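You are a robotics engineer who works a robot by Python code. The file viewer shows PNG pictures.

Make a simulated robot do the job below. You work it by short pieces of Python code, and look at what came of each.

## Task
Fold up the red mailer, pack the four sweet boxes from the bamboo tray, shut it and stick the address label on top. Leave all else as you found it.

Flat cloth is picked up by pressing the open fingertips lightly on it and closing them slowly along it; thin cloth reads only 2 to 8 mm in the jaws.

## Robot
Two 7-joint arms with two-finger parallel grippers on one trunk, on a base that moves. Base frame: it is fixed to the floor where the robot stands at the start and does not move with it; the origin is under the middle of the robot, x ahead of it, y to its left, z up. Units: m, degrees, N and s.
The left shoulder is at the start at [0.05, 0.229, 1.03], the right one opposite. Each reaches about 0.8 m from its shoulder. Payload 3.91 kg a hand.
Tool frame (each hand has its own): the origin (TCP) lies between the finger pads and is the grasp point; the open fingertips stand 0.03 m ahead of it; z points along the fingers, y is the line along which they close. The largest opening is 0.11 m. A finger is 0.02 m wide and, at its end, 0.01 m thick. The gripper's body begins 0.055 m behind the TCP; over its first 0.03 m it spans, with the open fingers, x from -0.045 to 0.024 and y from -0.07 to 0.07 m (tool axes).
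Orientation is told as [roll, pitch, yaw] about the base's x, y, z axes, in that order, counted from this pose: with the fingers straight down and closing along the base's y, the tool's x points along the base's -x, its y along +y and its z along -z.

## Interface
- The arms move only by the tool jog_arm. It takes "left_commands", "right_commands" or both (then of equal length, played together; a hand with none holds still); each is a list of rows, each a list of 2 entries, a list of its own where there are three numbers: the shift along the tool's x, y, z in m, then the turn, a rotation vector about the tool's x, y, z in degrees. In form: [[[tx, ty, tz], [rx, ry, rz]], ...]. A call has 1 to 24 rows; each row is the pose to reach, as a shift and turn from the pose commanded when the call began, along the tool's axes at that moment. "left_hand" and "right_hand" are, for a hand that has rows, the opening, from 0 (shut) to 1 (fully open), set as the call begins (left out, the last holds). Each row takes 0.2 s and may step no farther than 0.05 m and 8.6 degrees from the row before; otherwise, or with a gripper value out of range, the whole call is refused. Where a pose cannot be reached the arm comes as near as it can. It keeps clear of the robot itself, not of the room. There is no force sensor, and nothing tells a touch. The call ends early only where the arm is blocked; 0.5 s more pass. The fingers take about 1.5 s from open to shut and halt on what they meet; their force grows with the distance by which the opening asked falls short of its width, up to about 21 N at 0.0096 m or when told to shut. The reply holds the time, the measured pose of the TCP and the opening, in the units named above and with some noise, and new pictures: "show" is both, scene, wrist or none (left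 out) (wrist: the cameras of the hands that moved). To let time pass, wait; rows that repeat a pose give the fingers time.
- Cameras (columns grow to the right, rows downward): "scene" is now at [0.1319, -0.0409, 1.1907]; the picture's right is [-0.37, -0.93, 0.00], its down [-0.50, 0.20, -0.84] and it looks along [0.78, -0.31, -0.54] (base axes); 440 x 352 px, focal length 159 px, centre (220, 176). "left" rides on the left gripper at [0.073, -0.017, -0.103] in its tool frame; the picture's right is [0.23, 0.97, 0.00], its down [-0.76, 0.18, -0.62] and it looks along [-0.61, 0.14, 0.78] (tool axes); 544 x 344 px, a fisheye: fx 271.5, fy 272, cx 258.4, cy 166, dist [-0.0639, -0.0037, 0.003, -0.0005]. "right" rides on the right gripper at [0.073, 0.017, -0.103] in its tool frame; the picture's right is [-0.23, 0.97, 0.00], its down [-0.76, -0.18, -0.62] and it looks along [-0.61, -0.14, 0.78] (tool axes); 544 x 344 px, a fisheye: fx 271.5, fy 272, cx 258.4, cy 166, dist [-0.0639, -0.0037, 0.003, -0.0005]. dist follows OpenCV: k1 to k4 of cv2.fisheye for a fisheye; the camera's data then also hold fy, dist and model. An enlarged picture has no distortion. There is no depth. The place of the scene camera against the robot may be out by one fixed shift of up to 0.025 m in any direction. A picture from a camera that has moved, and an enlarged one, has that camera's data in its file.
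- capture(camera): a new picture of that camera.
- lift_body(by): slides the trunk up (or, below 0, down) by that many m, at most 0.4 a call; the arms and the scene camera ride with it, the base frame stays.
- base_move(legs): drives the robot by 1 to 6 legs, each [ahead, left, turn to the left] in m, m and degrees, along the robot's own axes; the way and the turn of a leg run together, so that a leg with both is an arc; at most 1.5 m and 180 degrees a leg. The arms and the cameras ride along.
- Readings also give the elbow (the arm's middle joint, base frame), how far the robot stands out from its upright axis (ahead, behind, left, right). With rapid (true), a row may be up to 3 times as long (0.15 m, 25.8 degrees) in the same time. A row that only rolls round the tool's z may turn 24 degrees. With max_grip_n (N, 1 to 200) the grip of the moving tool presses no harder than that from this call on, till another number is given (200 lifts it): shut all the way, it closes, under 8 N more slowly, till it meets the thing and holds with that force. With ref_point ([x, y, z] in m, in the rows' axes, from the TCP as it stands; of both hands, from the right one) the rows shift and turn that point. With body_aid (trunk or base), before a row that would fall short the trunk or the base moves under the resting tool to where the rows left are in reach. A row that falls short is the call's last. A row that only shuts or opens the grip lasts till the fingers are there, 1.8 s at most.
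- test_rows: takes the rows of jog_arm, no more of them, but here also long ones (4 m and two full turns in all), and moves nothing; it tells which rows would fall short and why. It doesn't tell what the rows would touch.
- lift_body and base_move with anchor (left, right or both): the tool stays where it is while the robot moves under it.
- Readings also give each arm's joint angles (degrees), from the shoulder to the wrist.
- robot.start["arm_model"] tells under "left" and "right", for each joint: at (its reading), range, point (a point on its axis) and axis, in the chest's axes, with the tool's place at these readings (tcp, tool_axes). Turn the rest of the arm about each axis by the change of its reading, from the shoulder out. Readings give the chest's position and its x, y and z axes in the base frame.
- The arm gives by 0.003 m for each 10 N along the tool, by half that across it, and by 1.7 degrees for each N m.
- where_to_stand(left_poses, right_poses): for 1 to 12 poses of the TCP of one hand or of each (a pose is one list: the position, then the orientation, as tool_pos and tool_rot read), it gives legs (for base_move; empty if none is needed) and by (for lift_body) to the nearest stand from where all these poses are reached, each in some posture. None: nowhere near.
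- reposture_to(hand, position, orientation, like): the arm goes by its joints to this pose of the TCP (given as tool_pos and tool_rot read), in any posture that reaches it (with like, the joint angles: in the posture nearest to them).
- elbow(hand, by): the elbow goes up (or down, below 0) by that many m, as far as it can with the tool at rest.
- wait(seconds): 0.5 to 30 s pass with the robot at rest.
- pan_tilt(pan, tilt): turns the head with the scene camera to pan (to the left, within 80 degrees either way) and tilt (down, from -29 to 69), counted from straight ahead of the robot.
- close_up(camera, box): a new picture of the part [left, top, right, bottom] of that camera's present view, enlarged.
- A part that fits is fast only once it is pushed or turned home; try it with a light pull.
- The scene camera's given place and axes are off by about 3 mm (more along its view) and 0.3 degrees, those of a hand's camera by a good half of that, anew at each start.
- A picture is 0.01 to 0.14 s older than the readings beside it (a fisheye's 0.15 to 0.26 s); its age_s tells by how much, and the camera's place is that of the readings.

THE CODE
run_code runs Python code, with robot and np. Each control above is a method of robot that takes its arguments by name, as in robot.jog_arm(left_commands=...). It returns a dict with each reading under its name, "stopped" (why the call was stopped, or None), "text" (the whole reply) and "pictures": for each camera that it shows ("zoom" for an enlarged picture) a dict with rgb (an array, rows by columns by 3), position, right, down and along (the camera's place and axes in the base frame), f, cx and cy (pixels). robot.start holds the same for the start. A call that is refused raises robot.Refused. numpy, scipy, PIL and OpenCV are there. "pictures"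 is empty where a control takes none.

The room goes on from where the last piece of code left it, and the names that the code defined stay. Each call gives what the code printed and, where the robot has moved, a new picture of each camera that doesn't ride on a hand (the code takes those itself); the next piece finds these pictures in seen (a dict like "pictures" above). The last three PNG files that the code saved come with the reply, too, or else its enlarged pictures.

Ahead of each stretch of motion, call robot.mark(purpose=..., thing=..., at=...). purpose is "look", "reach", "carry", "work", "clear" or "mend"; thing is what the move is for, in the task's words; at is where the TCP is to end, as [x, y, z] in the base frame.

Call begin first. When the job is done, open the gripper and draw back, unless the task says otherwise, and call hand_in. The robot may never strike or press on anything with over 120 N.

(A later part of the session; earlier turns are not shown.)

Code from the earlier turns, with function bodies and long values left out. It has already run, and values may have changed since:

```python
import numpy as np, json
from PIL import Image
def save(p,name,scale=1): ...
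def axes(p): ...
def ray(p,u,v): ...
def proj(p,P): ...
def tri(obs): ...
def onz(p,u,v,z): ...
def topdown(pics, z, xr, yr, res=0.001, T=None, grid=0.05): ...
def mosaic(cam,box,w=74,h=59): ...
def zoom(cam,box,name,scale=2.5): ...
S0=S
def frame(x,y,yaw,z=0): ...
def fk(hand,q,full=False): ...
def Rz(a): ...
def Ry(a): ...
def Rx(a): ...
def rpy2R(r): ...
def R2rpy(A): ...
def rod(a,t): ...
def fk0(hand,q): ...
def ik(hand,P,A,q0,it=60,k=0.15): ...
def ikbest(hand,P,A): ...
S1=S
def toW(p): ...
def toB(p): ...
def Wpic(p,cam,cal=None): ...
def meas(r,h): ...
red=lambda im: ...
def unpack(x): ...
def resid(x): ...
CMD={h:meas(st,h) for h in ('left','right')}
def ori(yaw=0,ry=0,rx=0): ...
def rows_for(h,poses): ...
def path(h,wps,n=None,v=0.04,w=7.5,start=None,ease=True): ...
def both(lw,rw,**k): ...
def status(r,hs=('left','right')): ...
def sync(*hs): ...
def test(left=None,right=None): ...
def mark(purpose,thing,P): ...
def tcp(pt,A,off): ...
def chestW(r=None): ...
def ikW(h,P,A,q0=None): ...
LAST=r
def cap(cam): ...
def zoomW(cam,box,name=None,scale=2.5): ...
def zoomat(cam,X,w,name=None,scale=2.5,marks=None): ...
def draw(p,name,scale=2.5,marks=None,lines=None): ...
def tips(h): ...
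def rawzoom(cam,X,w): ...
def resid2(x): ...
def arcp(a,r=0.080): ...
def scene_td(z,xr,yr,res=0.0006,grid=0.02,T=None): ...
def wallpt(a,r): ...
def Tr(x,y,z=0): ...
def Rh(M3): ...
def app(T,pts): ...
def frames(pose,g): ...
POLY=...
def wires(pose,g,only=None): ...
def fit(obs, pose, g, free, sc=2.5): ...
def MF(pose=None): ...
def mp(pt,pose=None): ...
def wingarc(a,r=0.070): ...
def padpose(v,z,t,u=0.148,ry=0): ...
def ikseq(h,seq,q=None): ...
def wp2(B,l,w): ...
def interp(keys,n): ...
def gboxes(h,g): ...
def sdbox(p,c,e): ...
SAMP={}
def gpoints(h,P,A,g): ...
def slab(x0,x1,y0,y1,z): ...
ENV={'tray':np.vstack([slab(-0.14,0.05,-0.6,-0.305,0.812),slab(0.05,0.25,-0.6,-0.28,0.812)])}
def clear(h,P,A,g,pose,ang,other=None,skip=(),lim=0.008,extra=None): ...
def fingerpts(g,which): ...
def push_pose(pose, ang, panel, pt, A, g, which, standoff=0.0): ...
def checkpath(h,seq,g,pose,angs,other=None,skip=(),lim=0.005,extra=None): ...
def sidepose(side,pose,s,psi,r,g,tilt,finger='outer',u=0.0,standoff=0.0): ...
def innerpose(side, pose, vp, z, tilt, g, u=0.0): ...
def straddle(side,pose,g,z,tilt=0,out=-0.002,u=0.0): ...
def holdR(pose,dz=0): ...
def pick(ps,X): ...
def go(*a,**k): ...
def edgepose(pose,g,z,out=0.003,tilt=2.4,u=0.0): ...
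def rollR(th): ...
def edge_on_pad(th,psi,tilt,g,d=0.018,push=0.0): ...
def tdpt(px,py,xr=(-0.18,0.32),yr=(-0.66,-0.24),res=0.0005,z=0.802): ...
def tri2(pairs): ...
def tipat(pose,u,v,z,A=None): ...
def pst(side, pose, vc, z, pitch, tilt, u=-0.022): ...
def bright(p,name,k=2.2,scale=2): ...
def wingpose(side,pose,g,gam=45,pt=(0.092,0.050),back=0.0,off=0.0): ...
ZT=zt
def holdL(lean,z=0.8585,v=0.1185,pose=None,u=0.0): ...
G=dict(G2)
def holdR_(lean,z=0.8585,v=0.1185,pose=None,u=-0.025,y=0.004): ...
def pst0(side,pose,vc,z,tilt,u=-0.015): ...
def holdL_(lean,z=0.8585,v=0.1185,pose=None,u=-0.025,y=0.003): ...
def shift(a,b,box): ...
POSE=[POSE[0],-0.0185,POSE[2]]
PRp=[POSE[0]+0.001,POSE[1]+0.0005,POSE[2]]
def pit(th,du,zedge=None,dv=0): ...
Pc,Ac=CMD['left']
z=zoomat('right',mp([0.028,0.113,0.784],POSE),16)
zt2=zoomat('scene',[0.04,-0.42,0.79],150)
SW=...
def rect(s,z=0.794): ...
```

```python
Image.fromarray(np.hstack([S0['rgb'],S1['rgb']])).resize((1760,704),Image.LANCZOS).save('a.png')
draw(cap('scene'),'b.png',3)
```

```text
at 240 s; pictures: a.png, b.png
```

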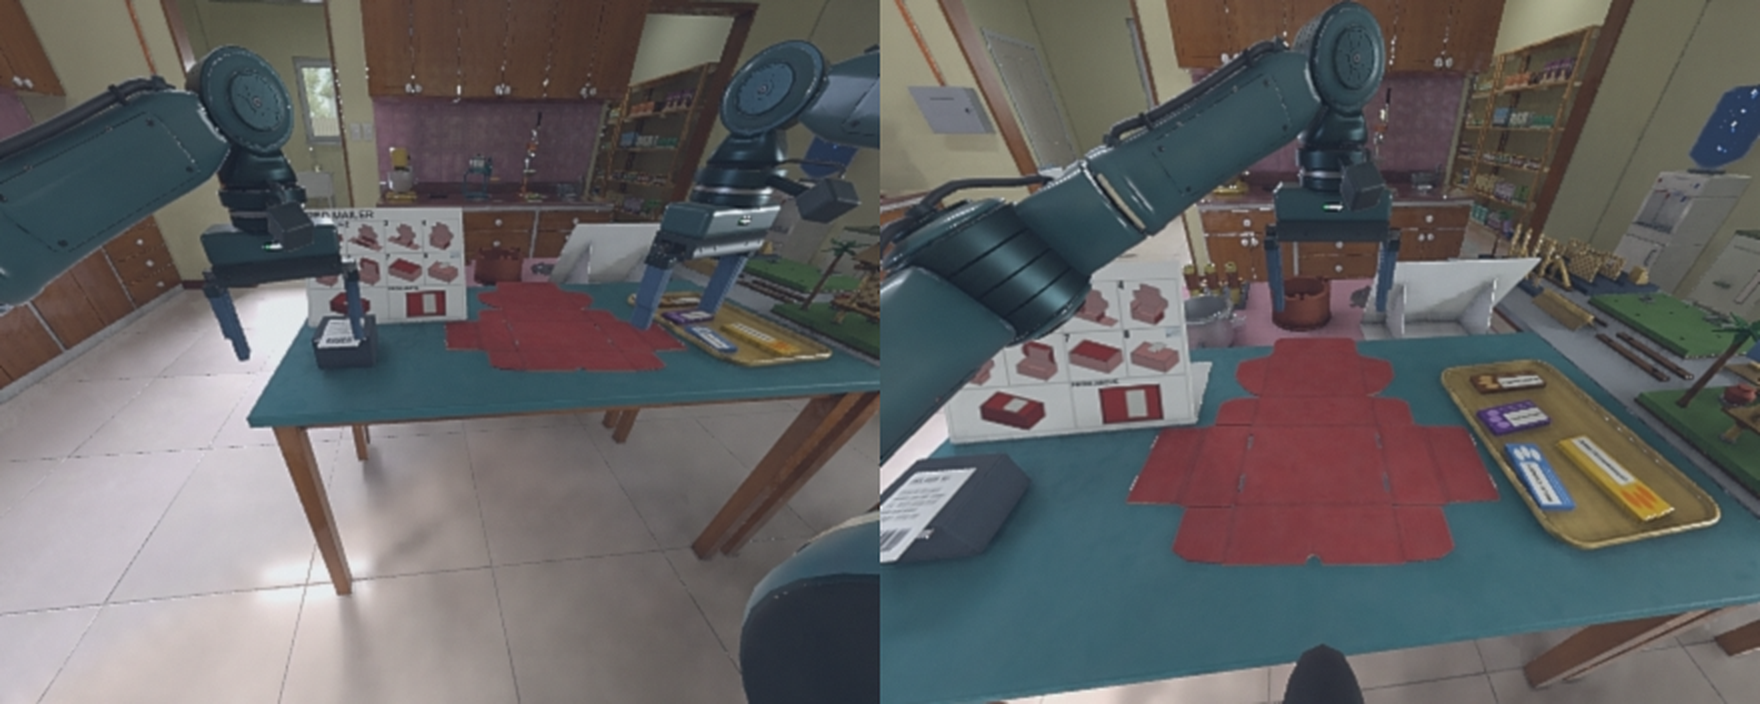

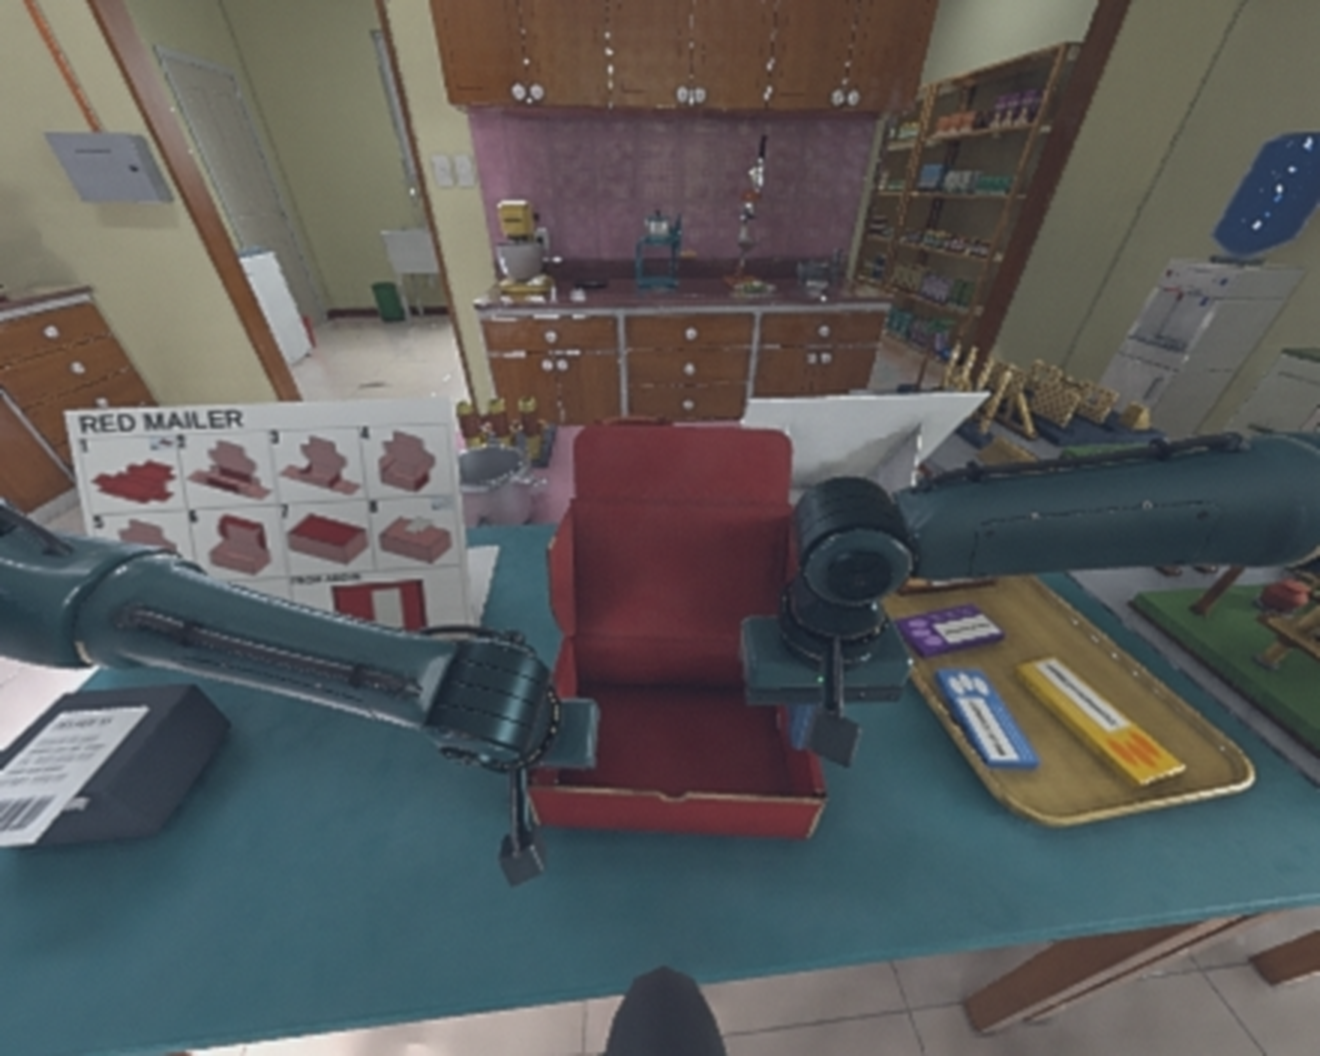

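```python
Pc,Ac=CMD['left']; PRESSL=(Pc.copy(),Ac.copy())
mark('clear','red mailer left side wall',Pc+[0,0,0.015])
go(left=[(Pc,Ac),(Pc,Ac),(Pc+[0,0,0.005],Ac),(Pc+[0,0,0.010],Ac),(Pc+[0,0,0.015],Ac)],lh=0.031/0.11)
z=zoomW('left',[235,120,325,210]); bright(z,'a.png',1.7,2)
z=zoomat('right',mp([0.028,0.113,0.784],POSE),16); bright(z,'b.png',2.4)
```

```text
left: P=[-0.0932  0.1088  0.8228] err_mm=[-0.5  0.  -0.6] rot_err=[-0.4  0.3 -0.2] gap=0.0311 q=[87.8, 34.6, -112.8, 126.1, 51.7, -76.8, 99.6]
at 241 s; pictures: scene, a.png, b.png
```

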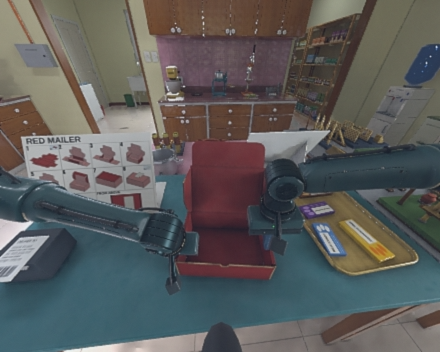

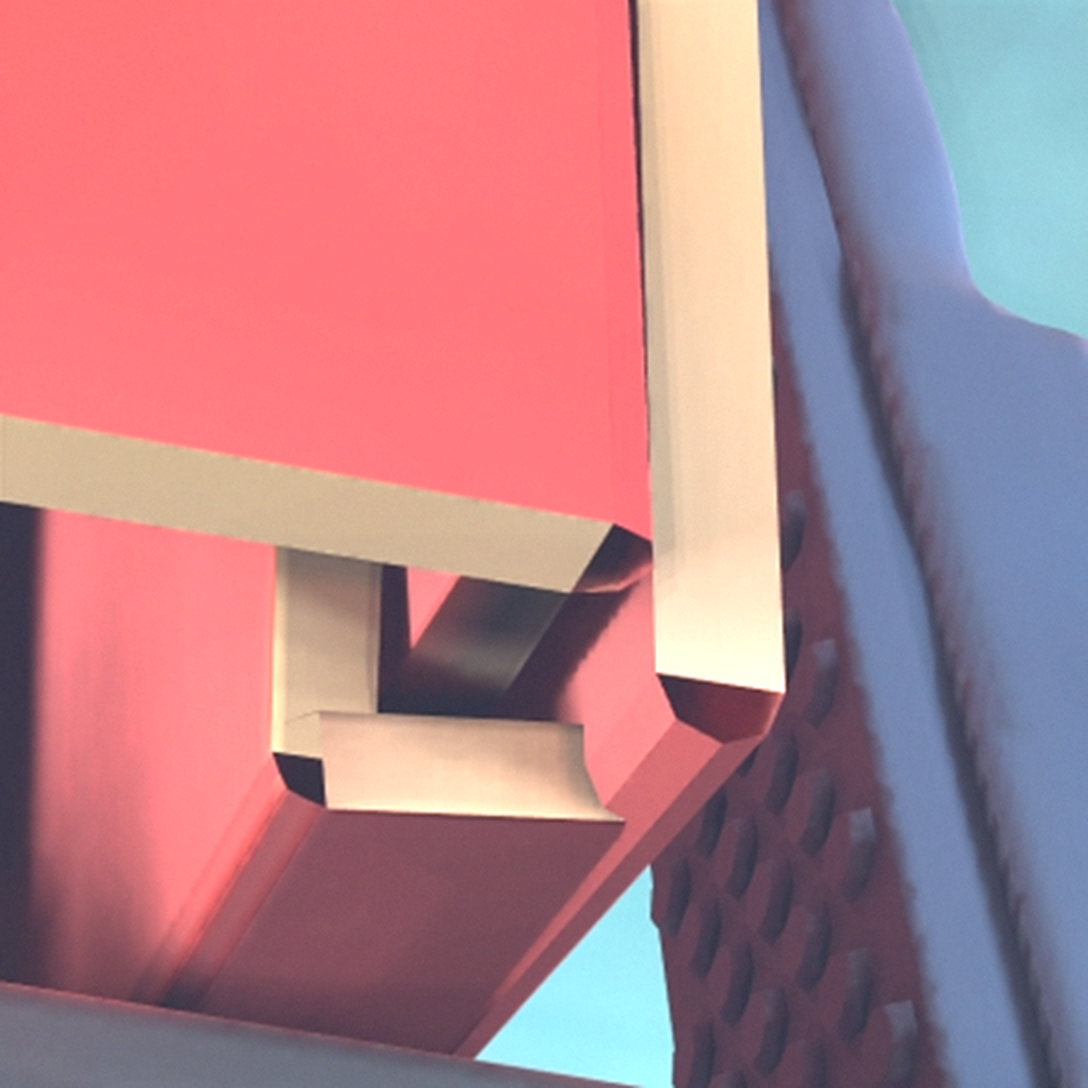

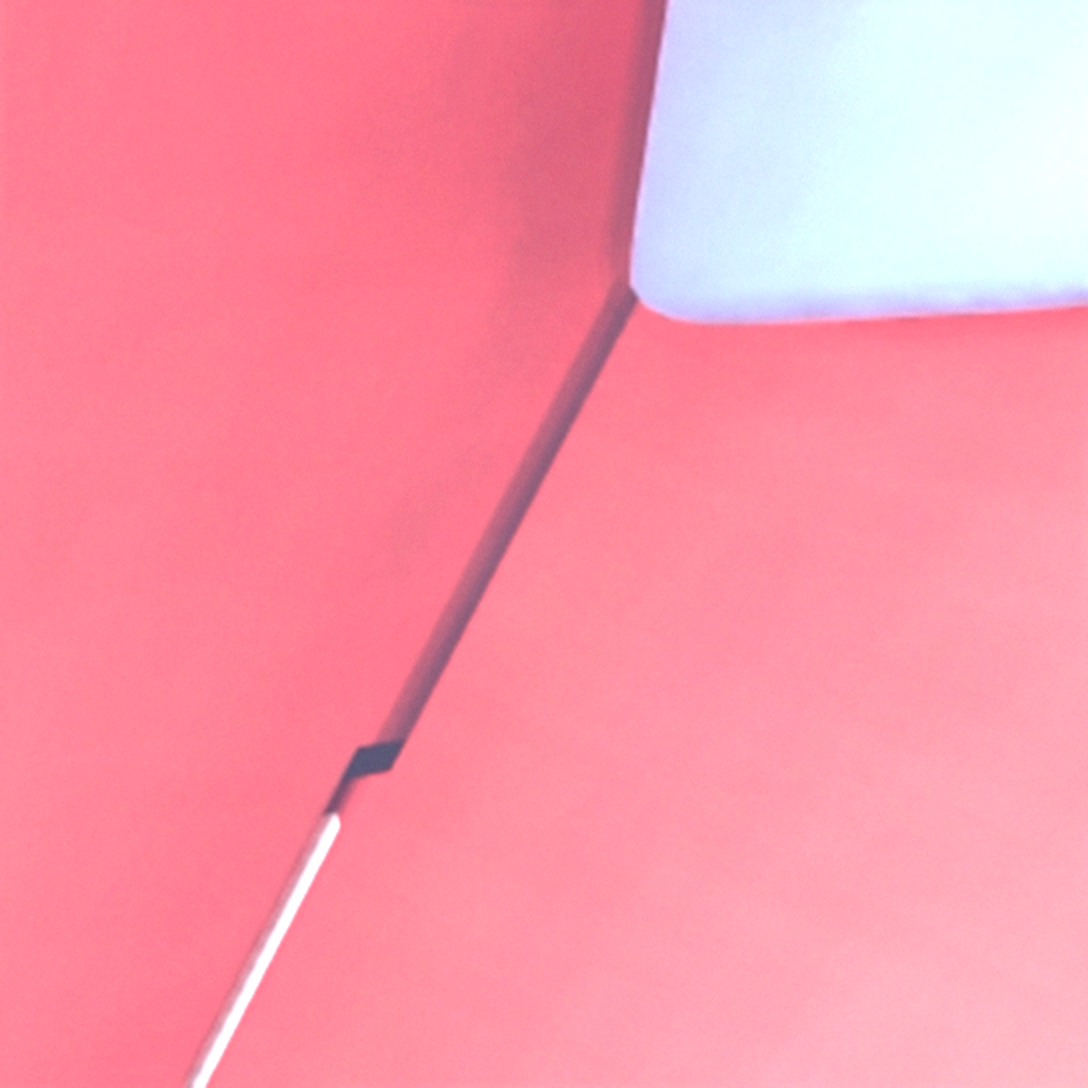

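```python
G.update(tL=82,iL=98,tR=83,iR=97)
Pr,Ar=CMD['right']
s=SW['yellow']; Ay=ori(s['yaw'])
r1=[(Pr+[0,0,0.008],Ar),(Pr+[0,-0.004,0.022],Ar)]
r2=path('right',[(np.array([-0.108,-0.22,0.925]),ori(2)),(np.array([-0.06,-0.43,0.90]),ori(12)),(np.r_[s['c'],0.868],Ay)],start=r1[-1],v=0.045)
checkpath('right',r2,[0.01,0.03,0.05]+[0.08]*len(r2),PRp,G,(*CMD['left'],0.031),lim=0.015); test(right=r1+r2)
mark('clear','red mailer right side wall',r1[-1][0])
go(right=r1,quiet=True)
mark('reach','yellow sweet box',np.r_[s['c'],0.816])
go(right=r2,rh=0.082/0.11)
hr=cap('right'); zh=zoomat('right',np.r_[s['c'],0.794]+[-0.02,0,0],260); draw(zh,'a.png',2,lines=[rect(x) for x in SW.values()],marks=tips('right'))
z=zoomW('left',[235,120,325,210]); bright(z,'b.png',1.7,1.2)
z=zoomat('scene',mp([-0.03,-0.112,0.83],POSE),50); bright(z,'c.png',1.5,2.5)
```

```text
TEST 12 every row is in reach
right: P=[-0.0422 -0.4698  0.8686] err_mm=[-2.2  0.2  0.6] rot_err=[ 0.1  0.1 -0.3] gap=0.0819 q=[93.4, 75.6, -105.3, 91.2, 90.6, -77.9, 1.7]
at 245 s; pictures: scene, a.png, b.png, c.png
```

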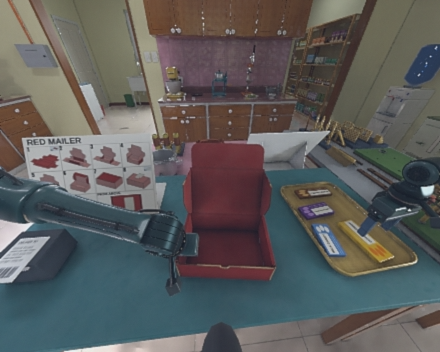

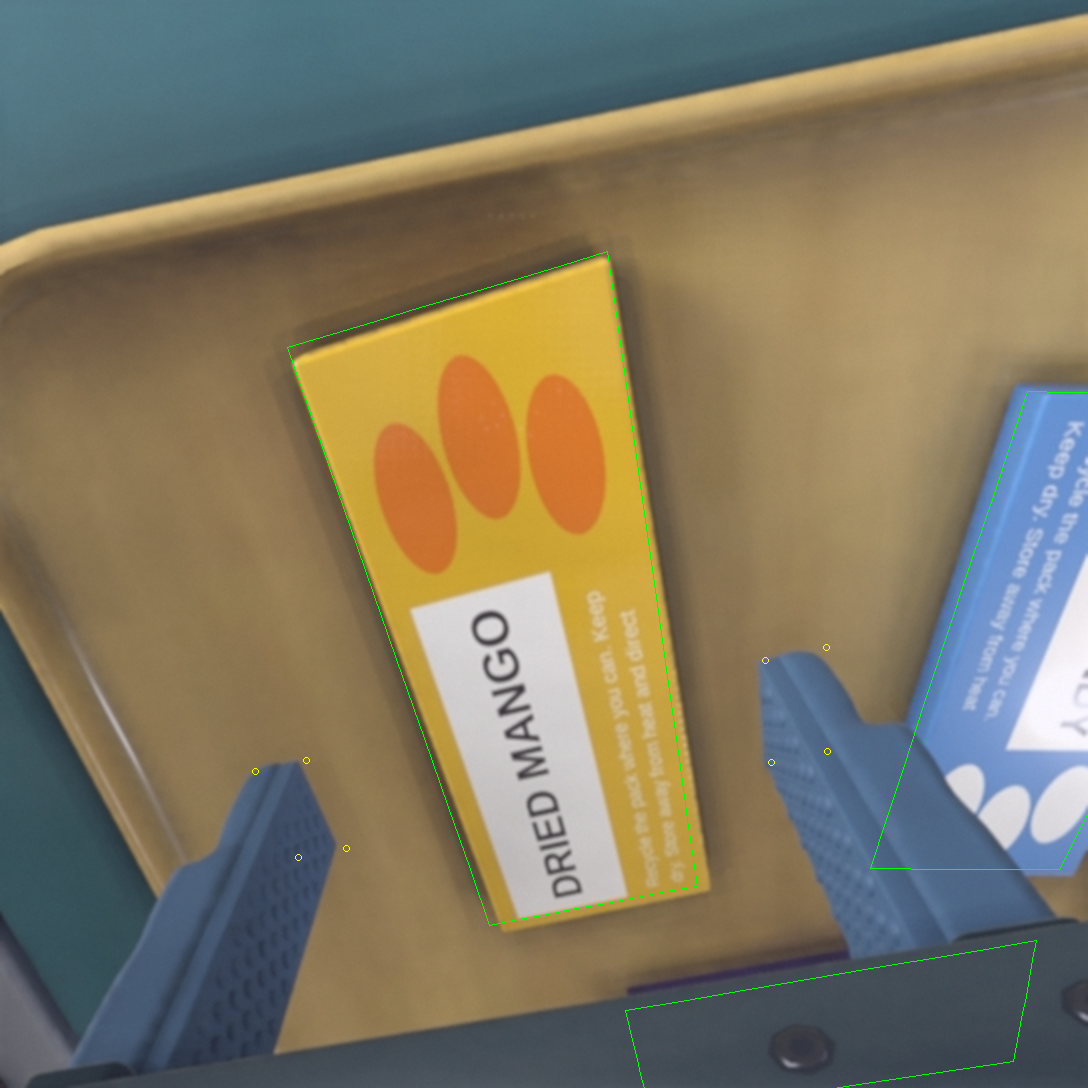

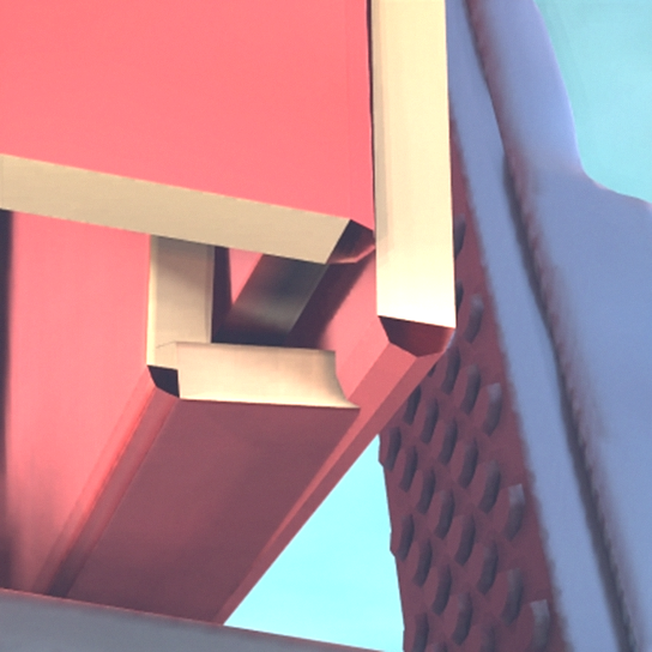

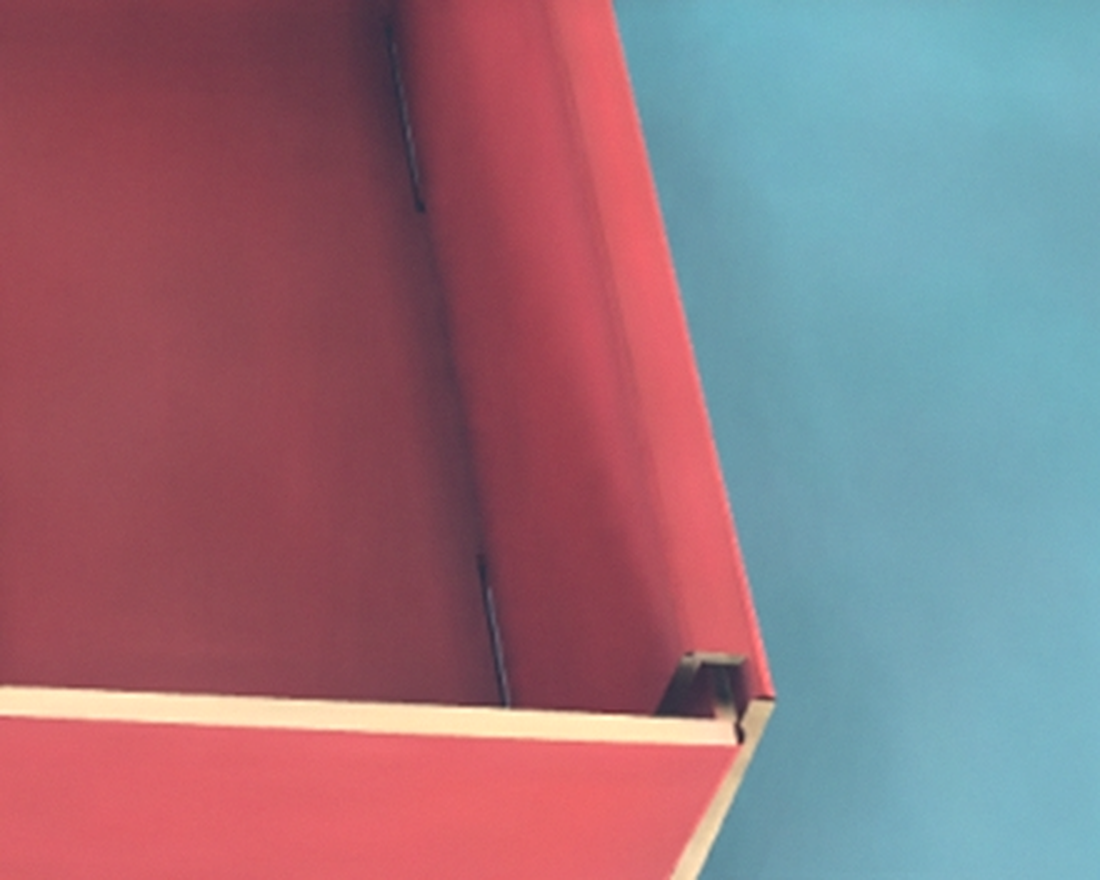

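```python
hp={'NR':(292,360),'NL':(609,257),'FL':(711,890),'FR':(501,933)}; sp={'NL':(885,754),'NR':(997,716),'FR':(682,445),'FL':(586,468)}
for k in hp: print(k,tri([(zh,hp[k][0]/2,hp[k][1]/2),(zt2,sp[k][0]/2.5,sp[k][1]/2.5)]))
print('blue NR',tri([(zh,1016/2,387/2),(zt2,644/2.5,704/2.5)]))
zy=zoomat('scene',[-0.10,-0.44,0.79],56,'a.png',2.5)
for zz in (0.794,0.797): print(zz,[onz(zh,hp[k][0]/2,hp[k][1]/2,zz).round(4) for k in hp])
```

```text
NR (array([-0.0997, -0.5147,  0.7947]), [0.0007, 0.0007])
NL (array([-0.1146, -0.4586,  0.7944]), [0.0004, 0.0004])
FL (array([ 0.0185, -0.4222,  0.7976]), [0.0007, 0.0007])
FR (array([ 0.0332, -0.478 ,  0.7974]), [0.0013, 0.0013])
blue NR (array([-0.0948, -0.3804,  0.7917]), [0.0008, 0.0008])
0.794 [array([-0.099 , -0.5146,  0.794 ]), array([-0.1142, -0.4584,  0.794 ]), array([ 0.0222, -0.421 ,  0.794 ]), array([ 0.0378, -0.4781,  0.794 ])]
0.797 [array([-0.0993, -0.5139,  0.797 ]), array([-0.1143, -0.4587,  0.797 ]), array([ 0.0199, -0.4218,  0.797 ]), array([ 0.0352, -0.4781,  0.797 ])]
at 245 s; pictures: a.png
```

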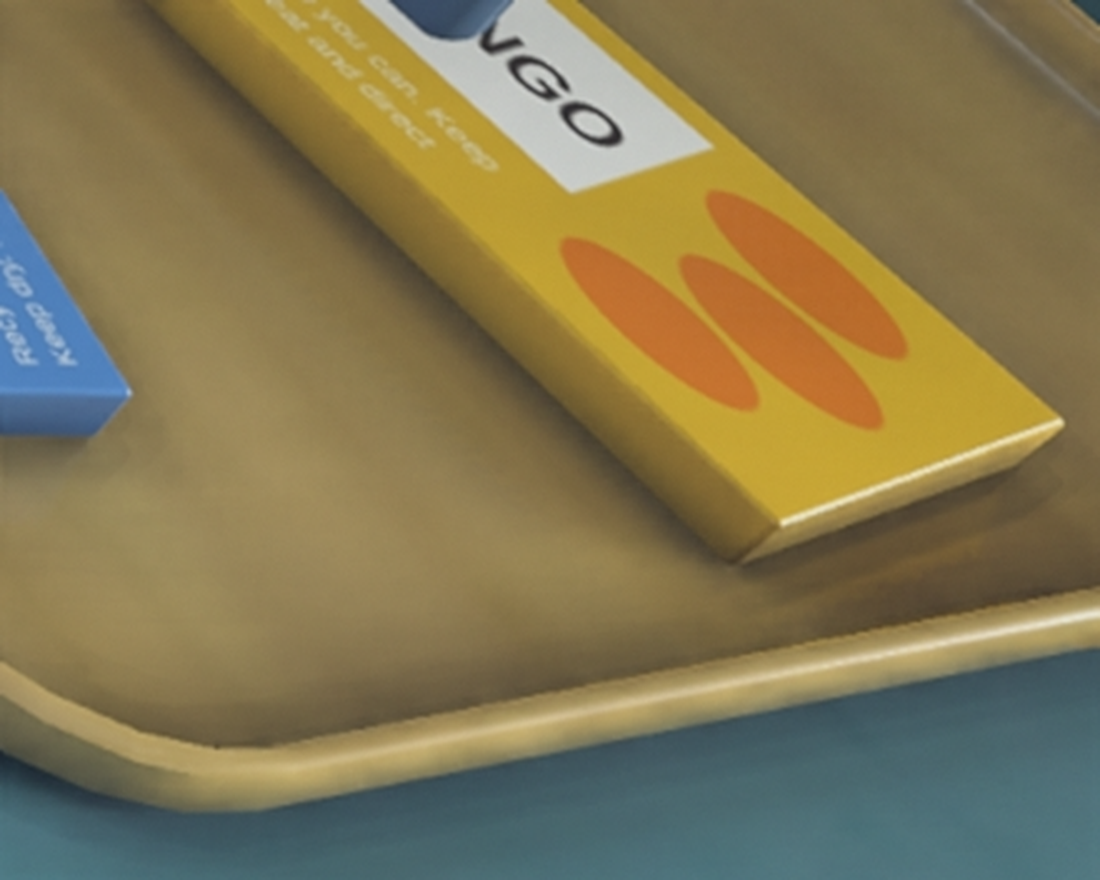

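```python
def thick(p,top,bot,z,sc=2.5):
    X=onz(p,top[0]/sc,top[1]/sc,z); zs_=np.arange(0.77,z,0.0001); d=[np.linalg.norm(proj(p,np.r_[X[:2],q])*sc-bot) for q in zs_]; return round(z-zs_[np.argmin(d)],4),round(min(d),1)
print('yellow',thick(zy,(780,526),(735,565),0.7955),'blue',thick(zy,(131,394),(92,436),0.794),'purple',thick(ZT,(311,491),(306,511),0.795),'brown',thick(ZT,(245,298),(239,320),0.797))
zs=zoomat('scene',[-0.05,-0.02,0.90],170); draw(zs,'a.png',2.5,lines=wires(POSE,G,['lid','wL','wR','tuck','B','F','sR']))
zs2=zoomat('scene',[-0.13,-0.03,0.82],120); draw(zs2,'b.png',2.5)
print(np.round(proj(zs2,app(frames(POSE,G)['sR'],[(-0.0785,-0.08,-0.0013),(0.0785,-0.08,-0.0013),(-0.0785,0,-0.0013)]))*2.5))
```

```text
yellow (np.float64(0.0114), np.float64(1.3)) blue (np.float64(0.0126), np.float64(0.7)) purple (np.float64(0.0111), np.float64(4.4)) brown (np.float64(0.0132), np.float64(2.7))
[[994. 488.]
 [864.   7.]
 [936. 617.]]
at 245 s; pictures: a.png, b.png
```

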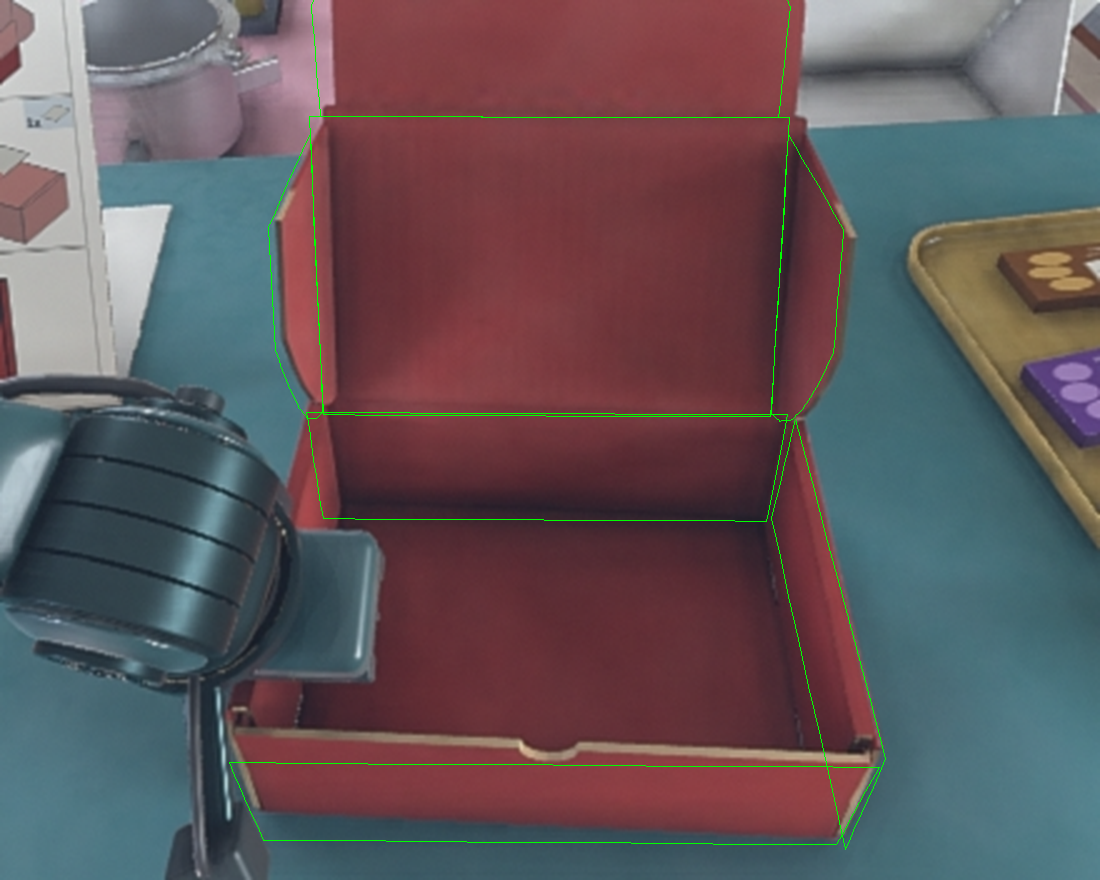

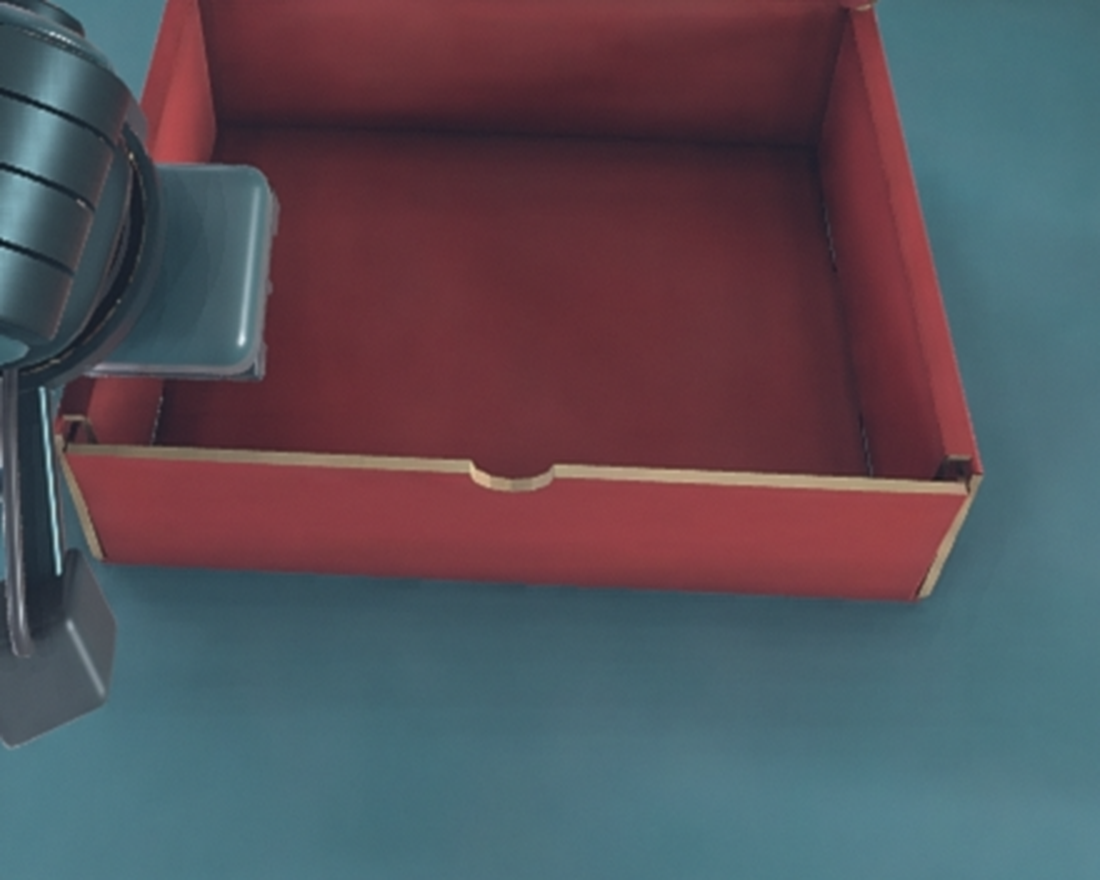

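```python
obs=[(zs2,'sR',(-0.0785,-0.08,-0.0013),(983,474)),(zs2,'sR',(-0.0785,0,-0.0013),(929,597)),(zs2,'F',(-0.0785,-0.1175,-0.0013),(966,494)),(zs2,'F',(-0.0785,0.1175,-0.0013),(68,452)),(zs2,'F',(0,-0.1185,-0.0013),(917,600)),(zs2,'F',(0,0.1185,-0.0013),(106,560)),(zs2,'sL',(-0.0785,0.08,-0.0013),(55,436)),
(zs,'sR',(0.0785,-0.08,-0.0013),(805,420)),(zs,'lid',(0.15,-0.1115,0),(807,119)),(zs,'lid',(0.15,0.1115,0),(323,107)),(zs,'wR',(0.118,-0.07,0),(853,238)),(zs,'wL',(0.118,0.07,0),(279,220))]
POSE,G=fit(obs,POSE,G,['x','y','yaw','F','lid','wR','wL'])
draw(zs,'a.png',2.5,lines=wires(POSE,G,['lid','wL','wR','tuck','B','F','sR']))
bright(cap('left'),'b.png',1.4,2)
```

```text
fit [-0.0754 -0.0202 -2.3924] {'F': 86.5, 'lid': -16.0, 'wR': 85.3, 'wL': 86.6} res [ 2. -1. -1.  6.  1. -1. -0.  1. -4.  0.  6.  3. -4. -4.  0. -6.  1. -2.
 -1. -1. -0. -1. -0.  2.]
at 245 s; pictures: a.png, b.png
```

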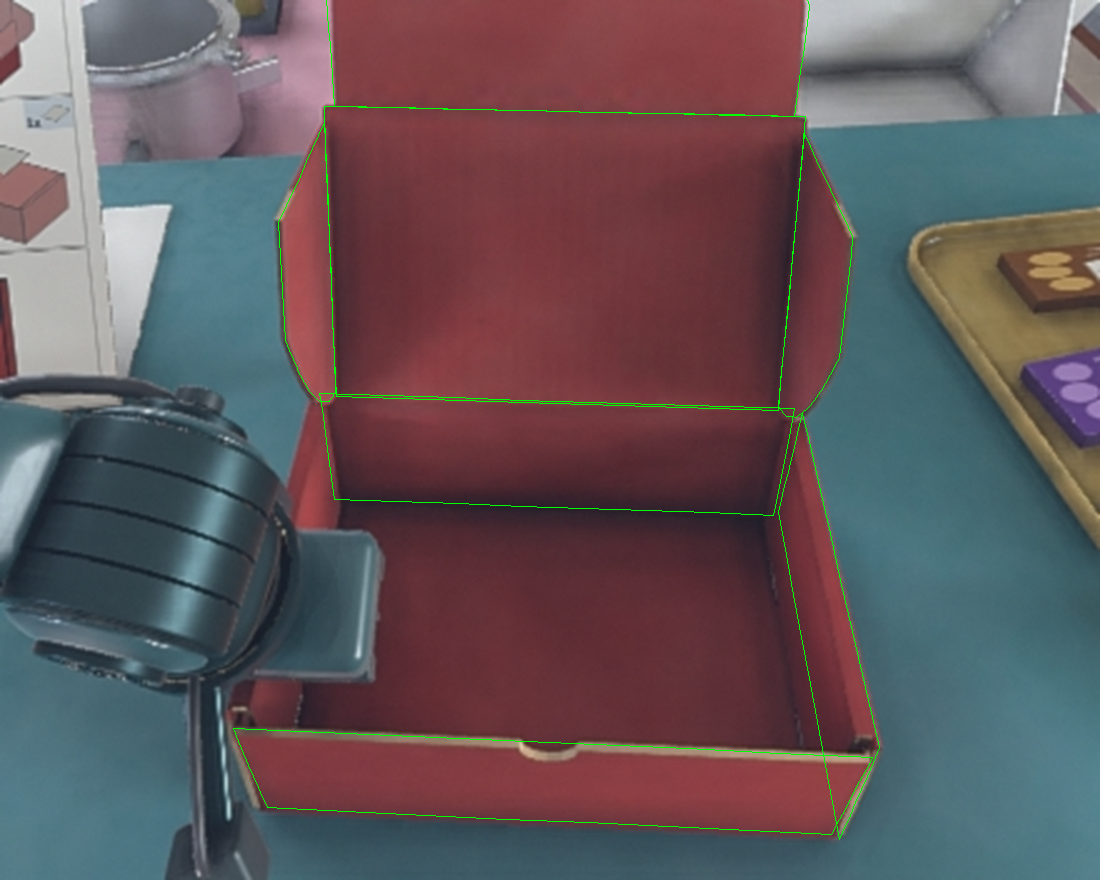

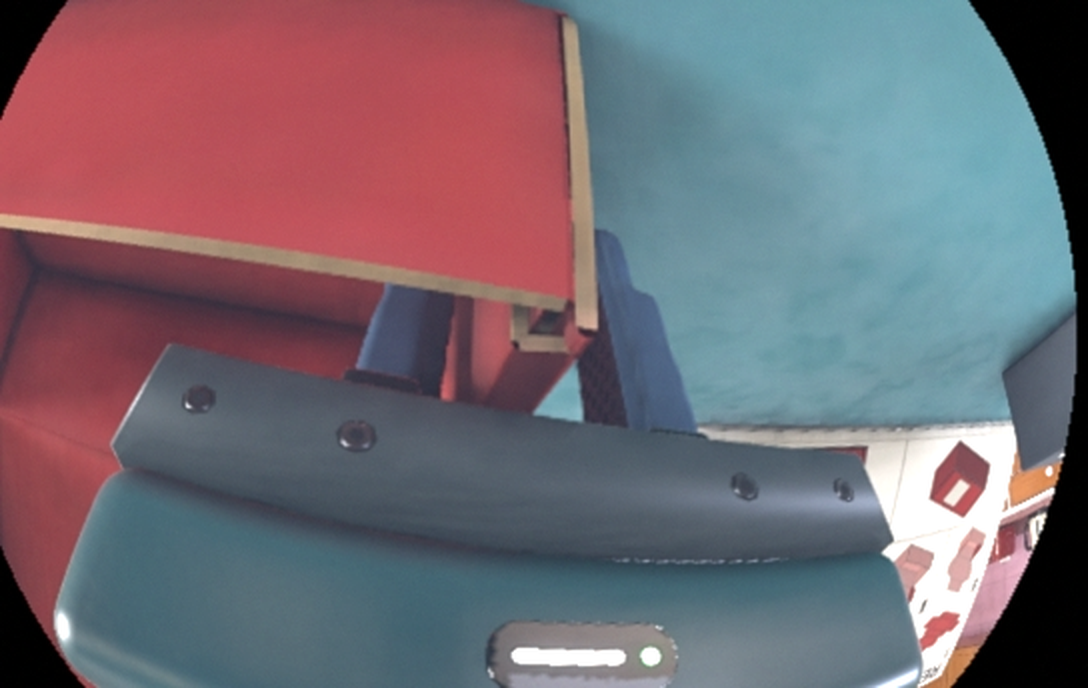

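```python
PLp=list(POSE); PRp=[POSE[0]+0.001,POSE[1]+0.0005,POSE[2]]
def heldcheck(seq,L,Wd,th=0.013,dx=0,lim=0.012,other=True):
    f=frames(PRp,G); sets={k:app(f[k],SAMP[k]) for k in POLY if k!='base'}; sets['tray']=ENV['tray']-[0,0,0.010]
    if other: sets['left']=gpoints('left',*CMD['left'],LAST['left_finger_gap'])
    for i,(P,A) in enumerate(seq):
        o=[(k,round(1000*sdbox((p-P)@A,np.array([dx,0,0.0265]),np.array([L/2,Wd/2,th/2])).min())) for k,p in sets.items()]
        o=[x for x in o if x[1]<lim*1000]
        if o: print('held',i,o)
def inbox(u,v,z,yaw=90): return (mp([u,v,z],PRp),ori(PRp[2]+yaw))
SW['yellow'].update(c=(-0.039,-0.4672),yaw=15)
s=SW['yellow']; Ay=ori(s['yaw']); Pg=np.r_[s['c'],0.8163]
dn=path('right',[(Pg,Ay)],n=4)
cw=[(Pg+[0,0,0.03],Ay),(np.array([-0.075,-0.40,0.905]),ori(38)),(np.array([-0.122,-0.24,0.915]),ori(72)),(np.array([-0.120,-0.12,0.915]),ori(86)),inbox(-0.028,-0.022,0.91),inbox(-0.008,-0.008,0.885),inbox(-0.002,-0.006,0.85)]
cr=path('right',cw,start=(Pg,Ay),v=0.042,w=8)
checkpath('right',cr,0.058,PRp,G,(*CMD['left'],0.031),lim=0.015); heldcheck(cr,0.14,0.058)
fin=inbox(-0.002,-0.006,0.8165); checkpath('right',[fin],0.072,PRp,G,(*CMD['left'],0.031),lim=0.02)
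test(right=dn+cr+[fin]); print(len(cr))
```

```text
right 0 ['f+tip/tray:-0']
held 0 [('tray', 7)]
held 13 [('left', -2)]
right 0 ['f+tip/base:5', 'palm/F:16', 'palm/B:19', 'palm/lid:19', 'box/other:15', 'table:6']
TEST 21 every row is in reach
16
at 245 s; pictures: scene
```

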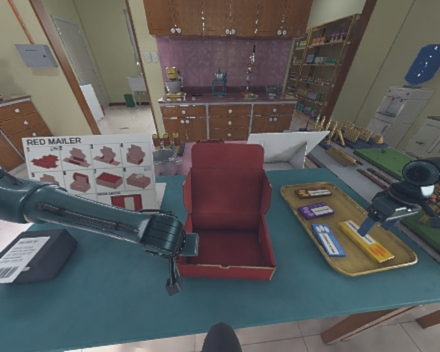

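```python
Pl,Al=CMD['left']
l1=path('left',[(Pl-0.10*Al[:,2],Al)],n=4)
WAITL=(np.array([-0.135,0.185,0.925]),ori(0,rx=-12))
l2=path('left',[WAITL],start=l1[-1],n=4)
checkpath('left',l1+l2,0.031,PLp,G,lim=0.004)
mark('reach','yellow sweet box',Pg)
go(left=l1,right=dn)
zh2=zoomat('right',Pg-[0,0,0.02],240); draw(zh2,'a.png',1.6,marks=tips('right'))
go(left=l2,right=[(Pg,Ay)],lh=0,rh=0,grip=12)
zh2=zoomat('right',Pg-[0,0,0.02],240); draw(zh2,'b.png',1.6,marks=tips('right'))
```

```text
left 0 ['f-tip/eFL:2', 'f-tip/iL:2']
left 1 ['f-tip/iL:4']
left: P=[-0.1292  0.1067  0.916 ] err_mm=[ 0.9  1.7 -0. ] rot_err=[-0.3  0.2 -0.3] gap=0.0311 q=[97.3, 36.0, -103.9, 137.4, 65.8, -85.9, 102.8]
right: P=[-0.0394 -0.4664  0.8166] err_mm=[-0.4  0.8  0.3] rot_err=[ 0.  -0.4 -0.4] gap=0.0819 q=[86.7, 73.0, -107.0, 88.4, 89.5, -69.5, 0.9]
Traceback (most recent call last):
  File "code180", line 9, in <module>
    go(left=l2,right=[(Pg,Ay)],lh=0,rh=0,grip=12)
    ~~^^^^^^^^^^^^^^^^^^^^^^^^^^^^^^^^^^^^^^^^^^^
  File "code82", line 4, in go
    r=_go(*a,**k)
  File "code15", line 49, in go
    r=robot.jog_arm(**a); LAST=r
Refused: row 2 steps farther than a row can; nothing moved
at 246 s; pictures: scene, a.png
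```

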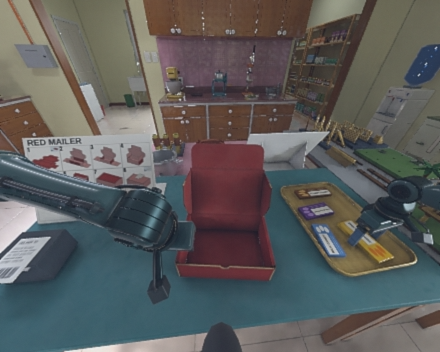

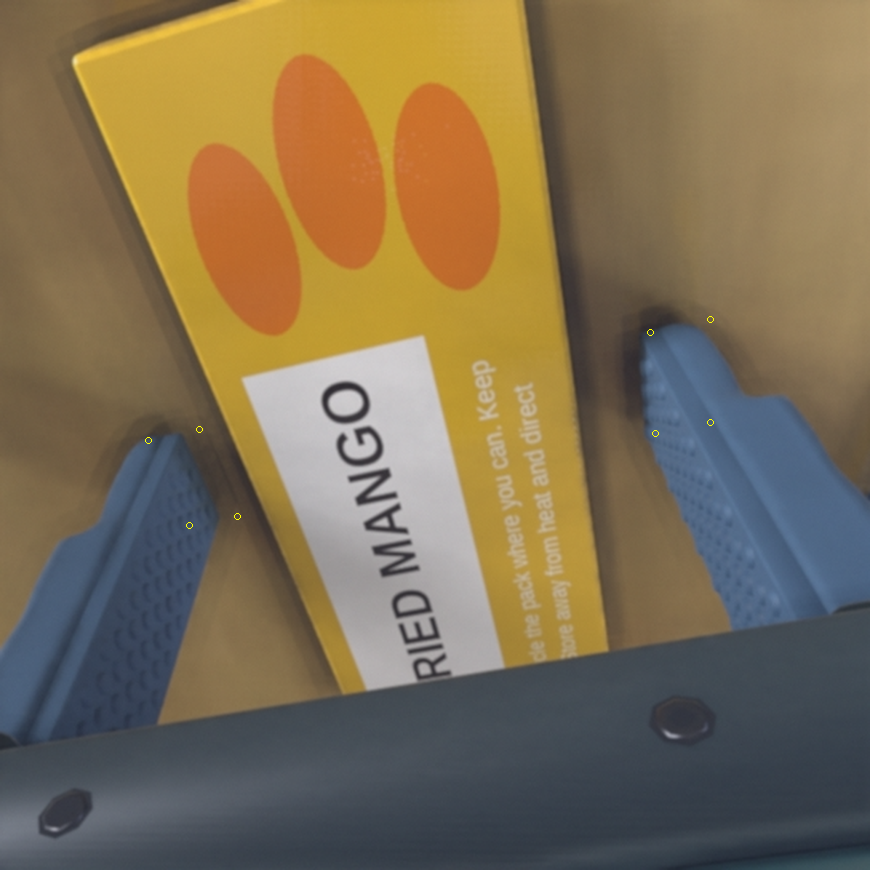

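```python
l2=path('left',[WAITL])
go(left=l2,right=[(Pg,Ay)],lh=0,rh=0,grip=12)
zh2=zoomat('right',Pg-[0,0,0.02],240); draw(zh2,'b.png',1.6,marks=tips('right'))
```

```text
left: P=[-0.1337  0.1863  0.9246] err_mm=[ 1.3  1.3 -0.4] rot_err=[-0.4  0.1 -0.2] gap=0.0 q=[95.4, 63.3, -98.4, 130.6, 94.6, -74.4, 66.1]
right: P=[-0.04   -0.4663  0.8163] err_mm=[-1.   0.9  0. ] rot_err=[ 0.1 -0.4 -0.4] gap=0.058 q=[86.6, 73.1, -106.9, 88.5, 89.5, -69.5, 0.9]
at 247 s; pictures: scene, b.png
```

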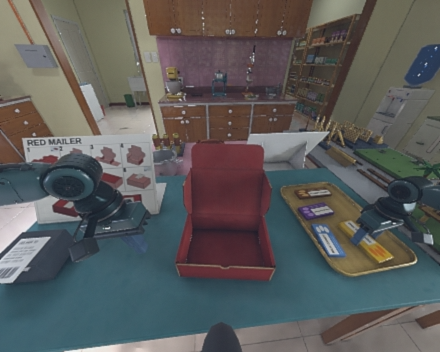

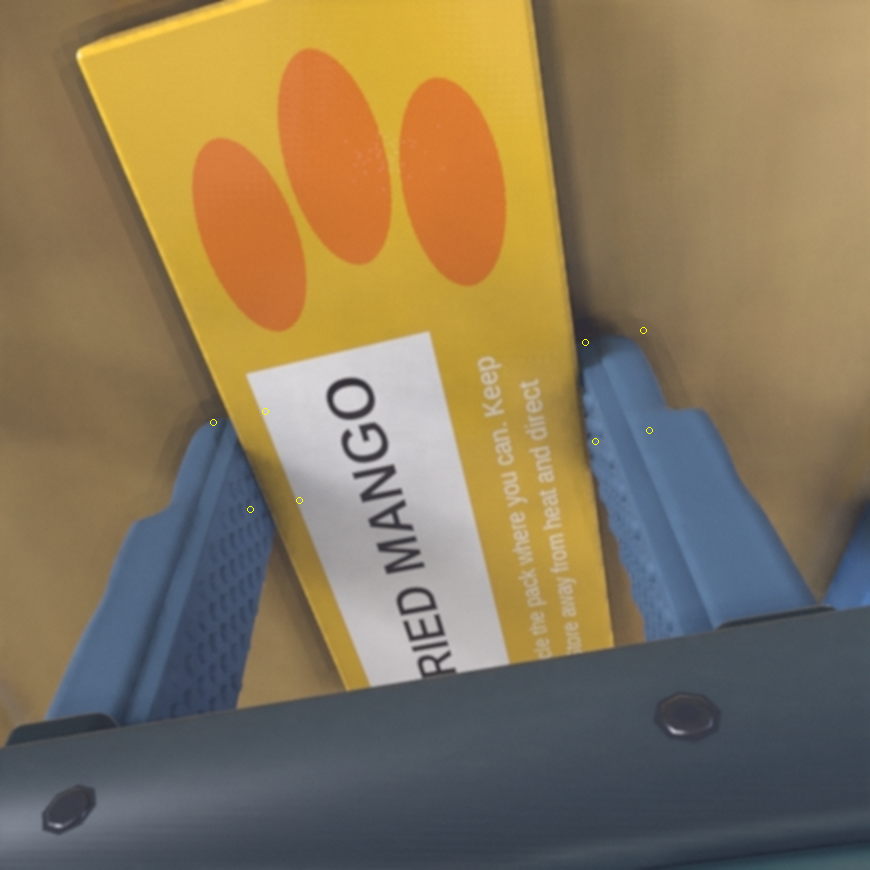

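```python
fin=inbox(-0.002,0.0,0.8155)
cw=[(Pg+[0,0,0.03],Ay),(np.array([-0.075,-0.40,0.905]),ori(38)),(np.array([-0.118,-0.24,0.915]),ori(72)),(np.array([-0.116,-0.12,0.915]),ori(86)),inbox(-0.026,-0.018,0.91),inbox(-0.007,-0.002,0.885),inbox(-0.002,0.0,0.85),inbox(-0.002,0.0,0.822)]
cr=path('right',cw,v=0.042,w=8)+[inbox(-0.002,0,0.818),fin]
checkpath('right',cr[2:-2],0.058,PRp,G,(*CMD['left'],0.0),lim=0.012); heldcheck(cr[1:],0.14,0.058)
mark('carry','yellow sweet box',fin[0])
go(right=cr)
bright(cap('right'),'a.png',1.4,2)
zs=zoomat('scene',[-0.07,-0.02,0.85],150); draw(zs,'b.png',2.5,lines=wires(POSE,G,['B','F','sR','sL']))
```

```text
right 14 ['f+tip/base:10', 'table:12']
right: P=[-0.0767 -0.018   0.8154] err_mm=[-0.3  1.6 -0.1] rot_err=[ 0.1 -0.4 -0.2] gap=0.0577 q=[84.9, 17.0, -104.6, 99.8, 82.0, -75.0, -2.8]
at 252 s; pictures: scene, a.png, b.png
```

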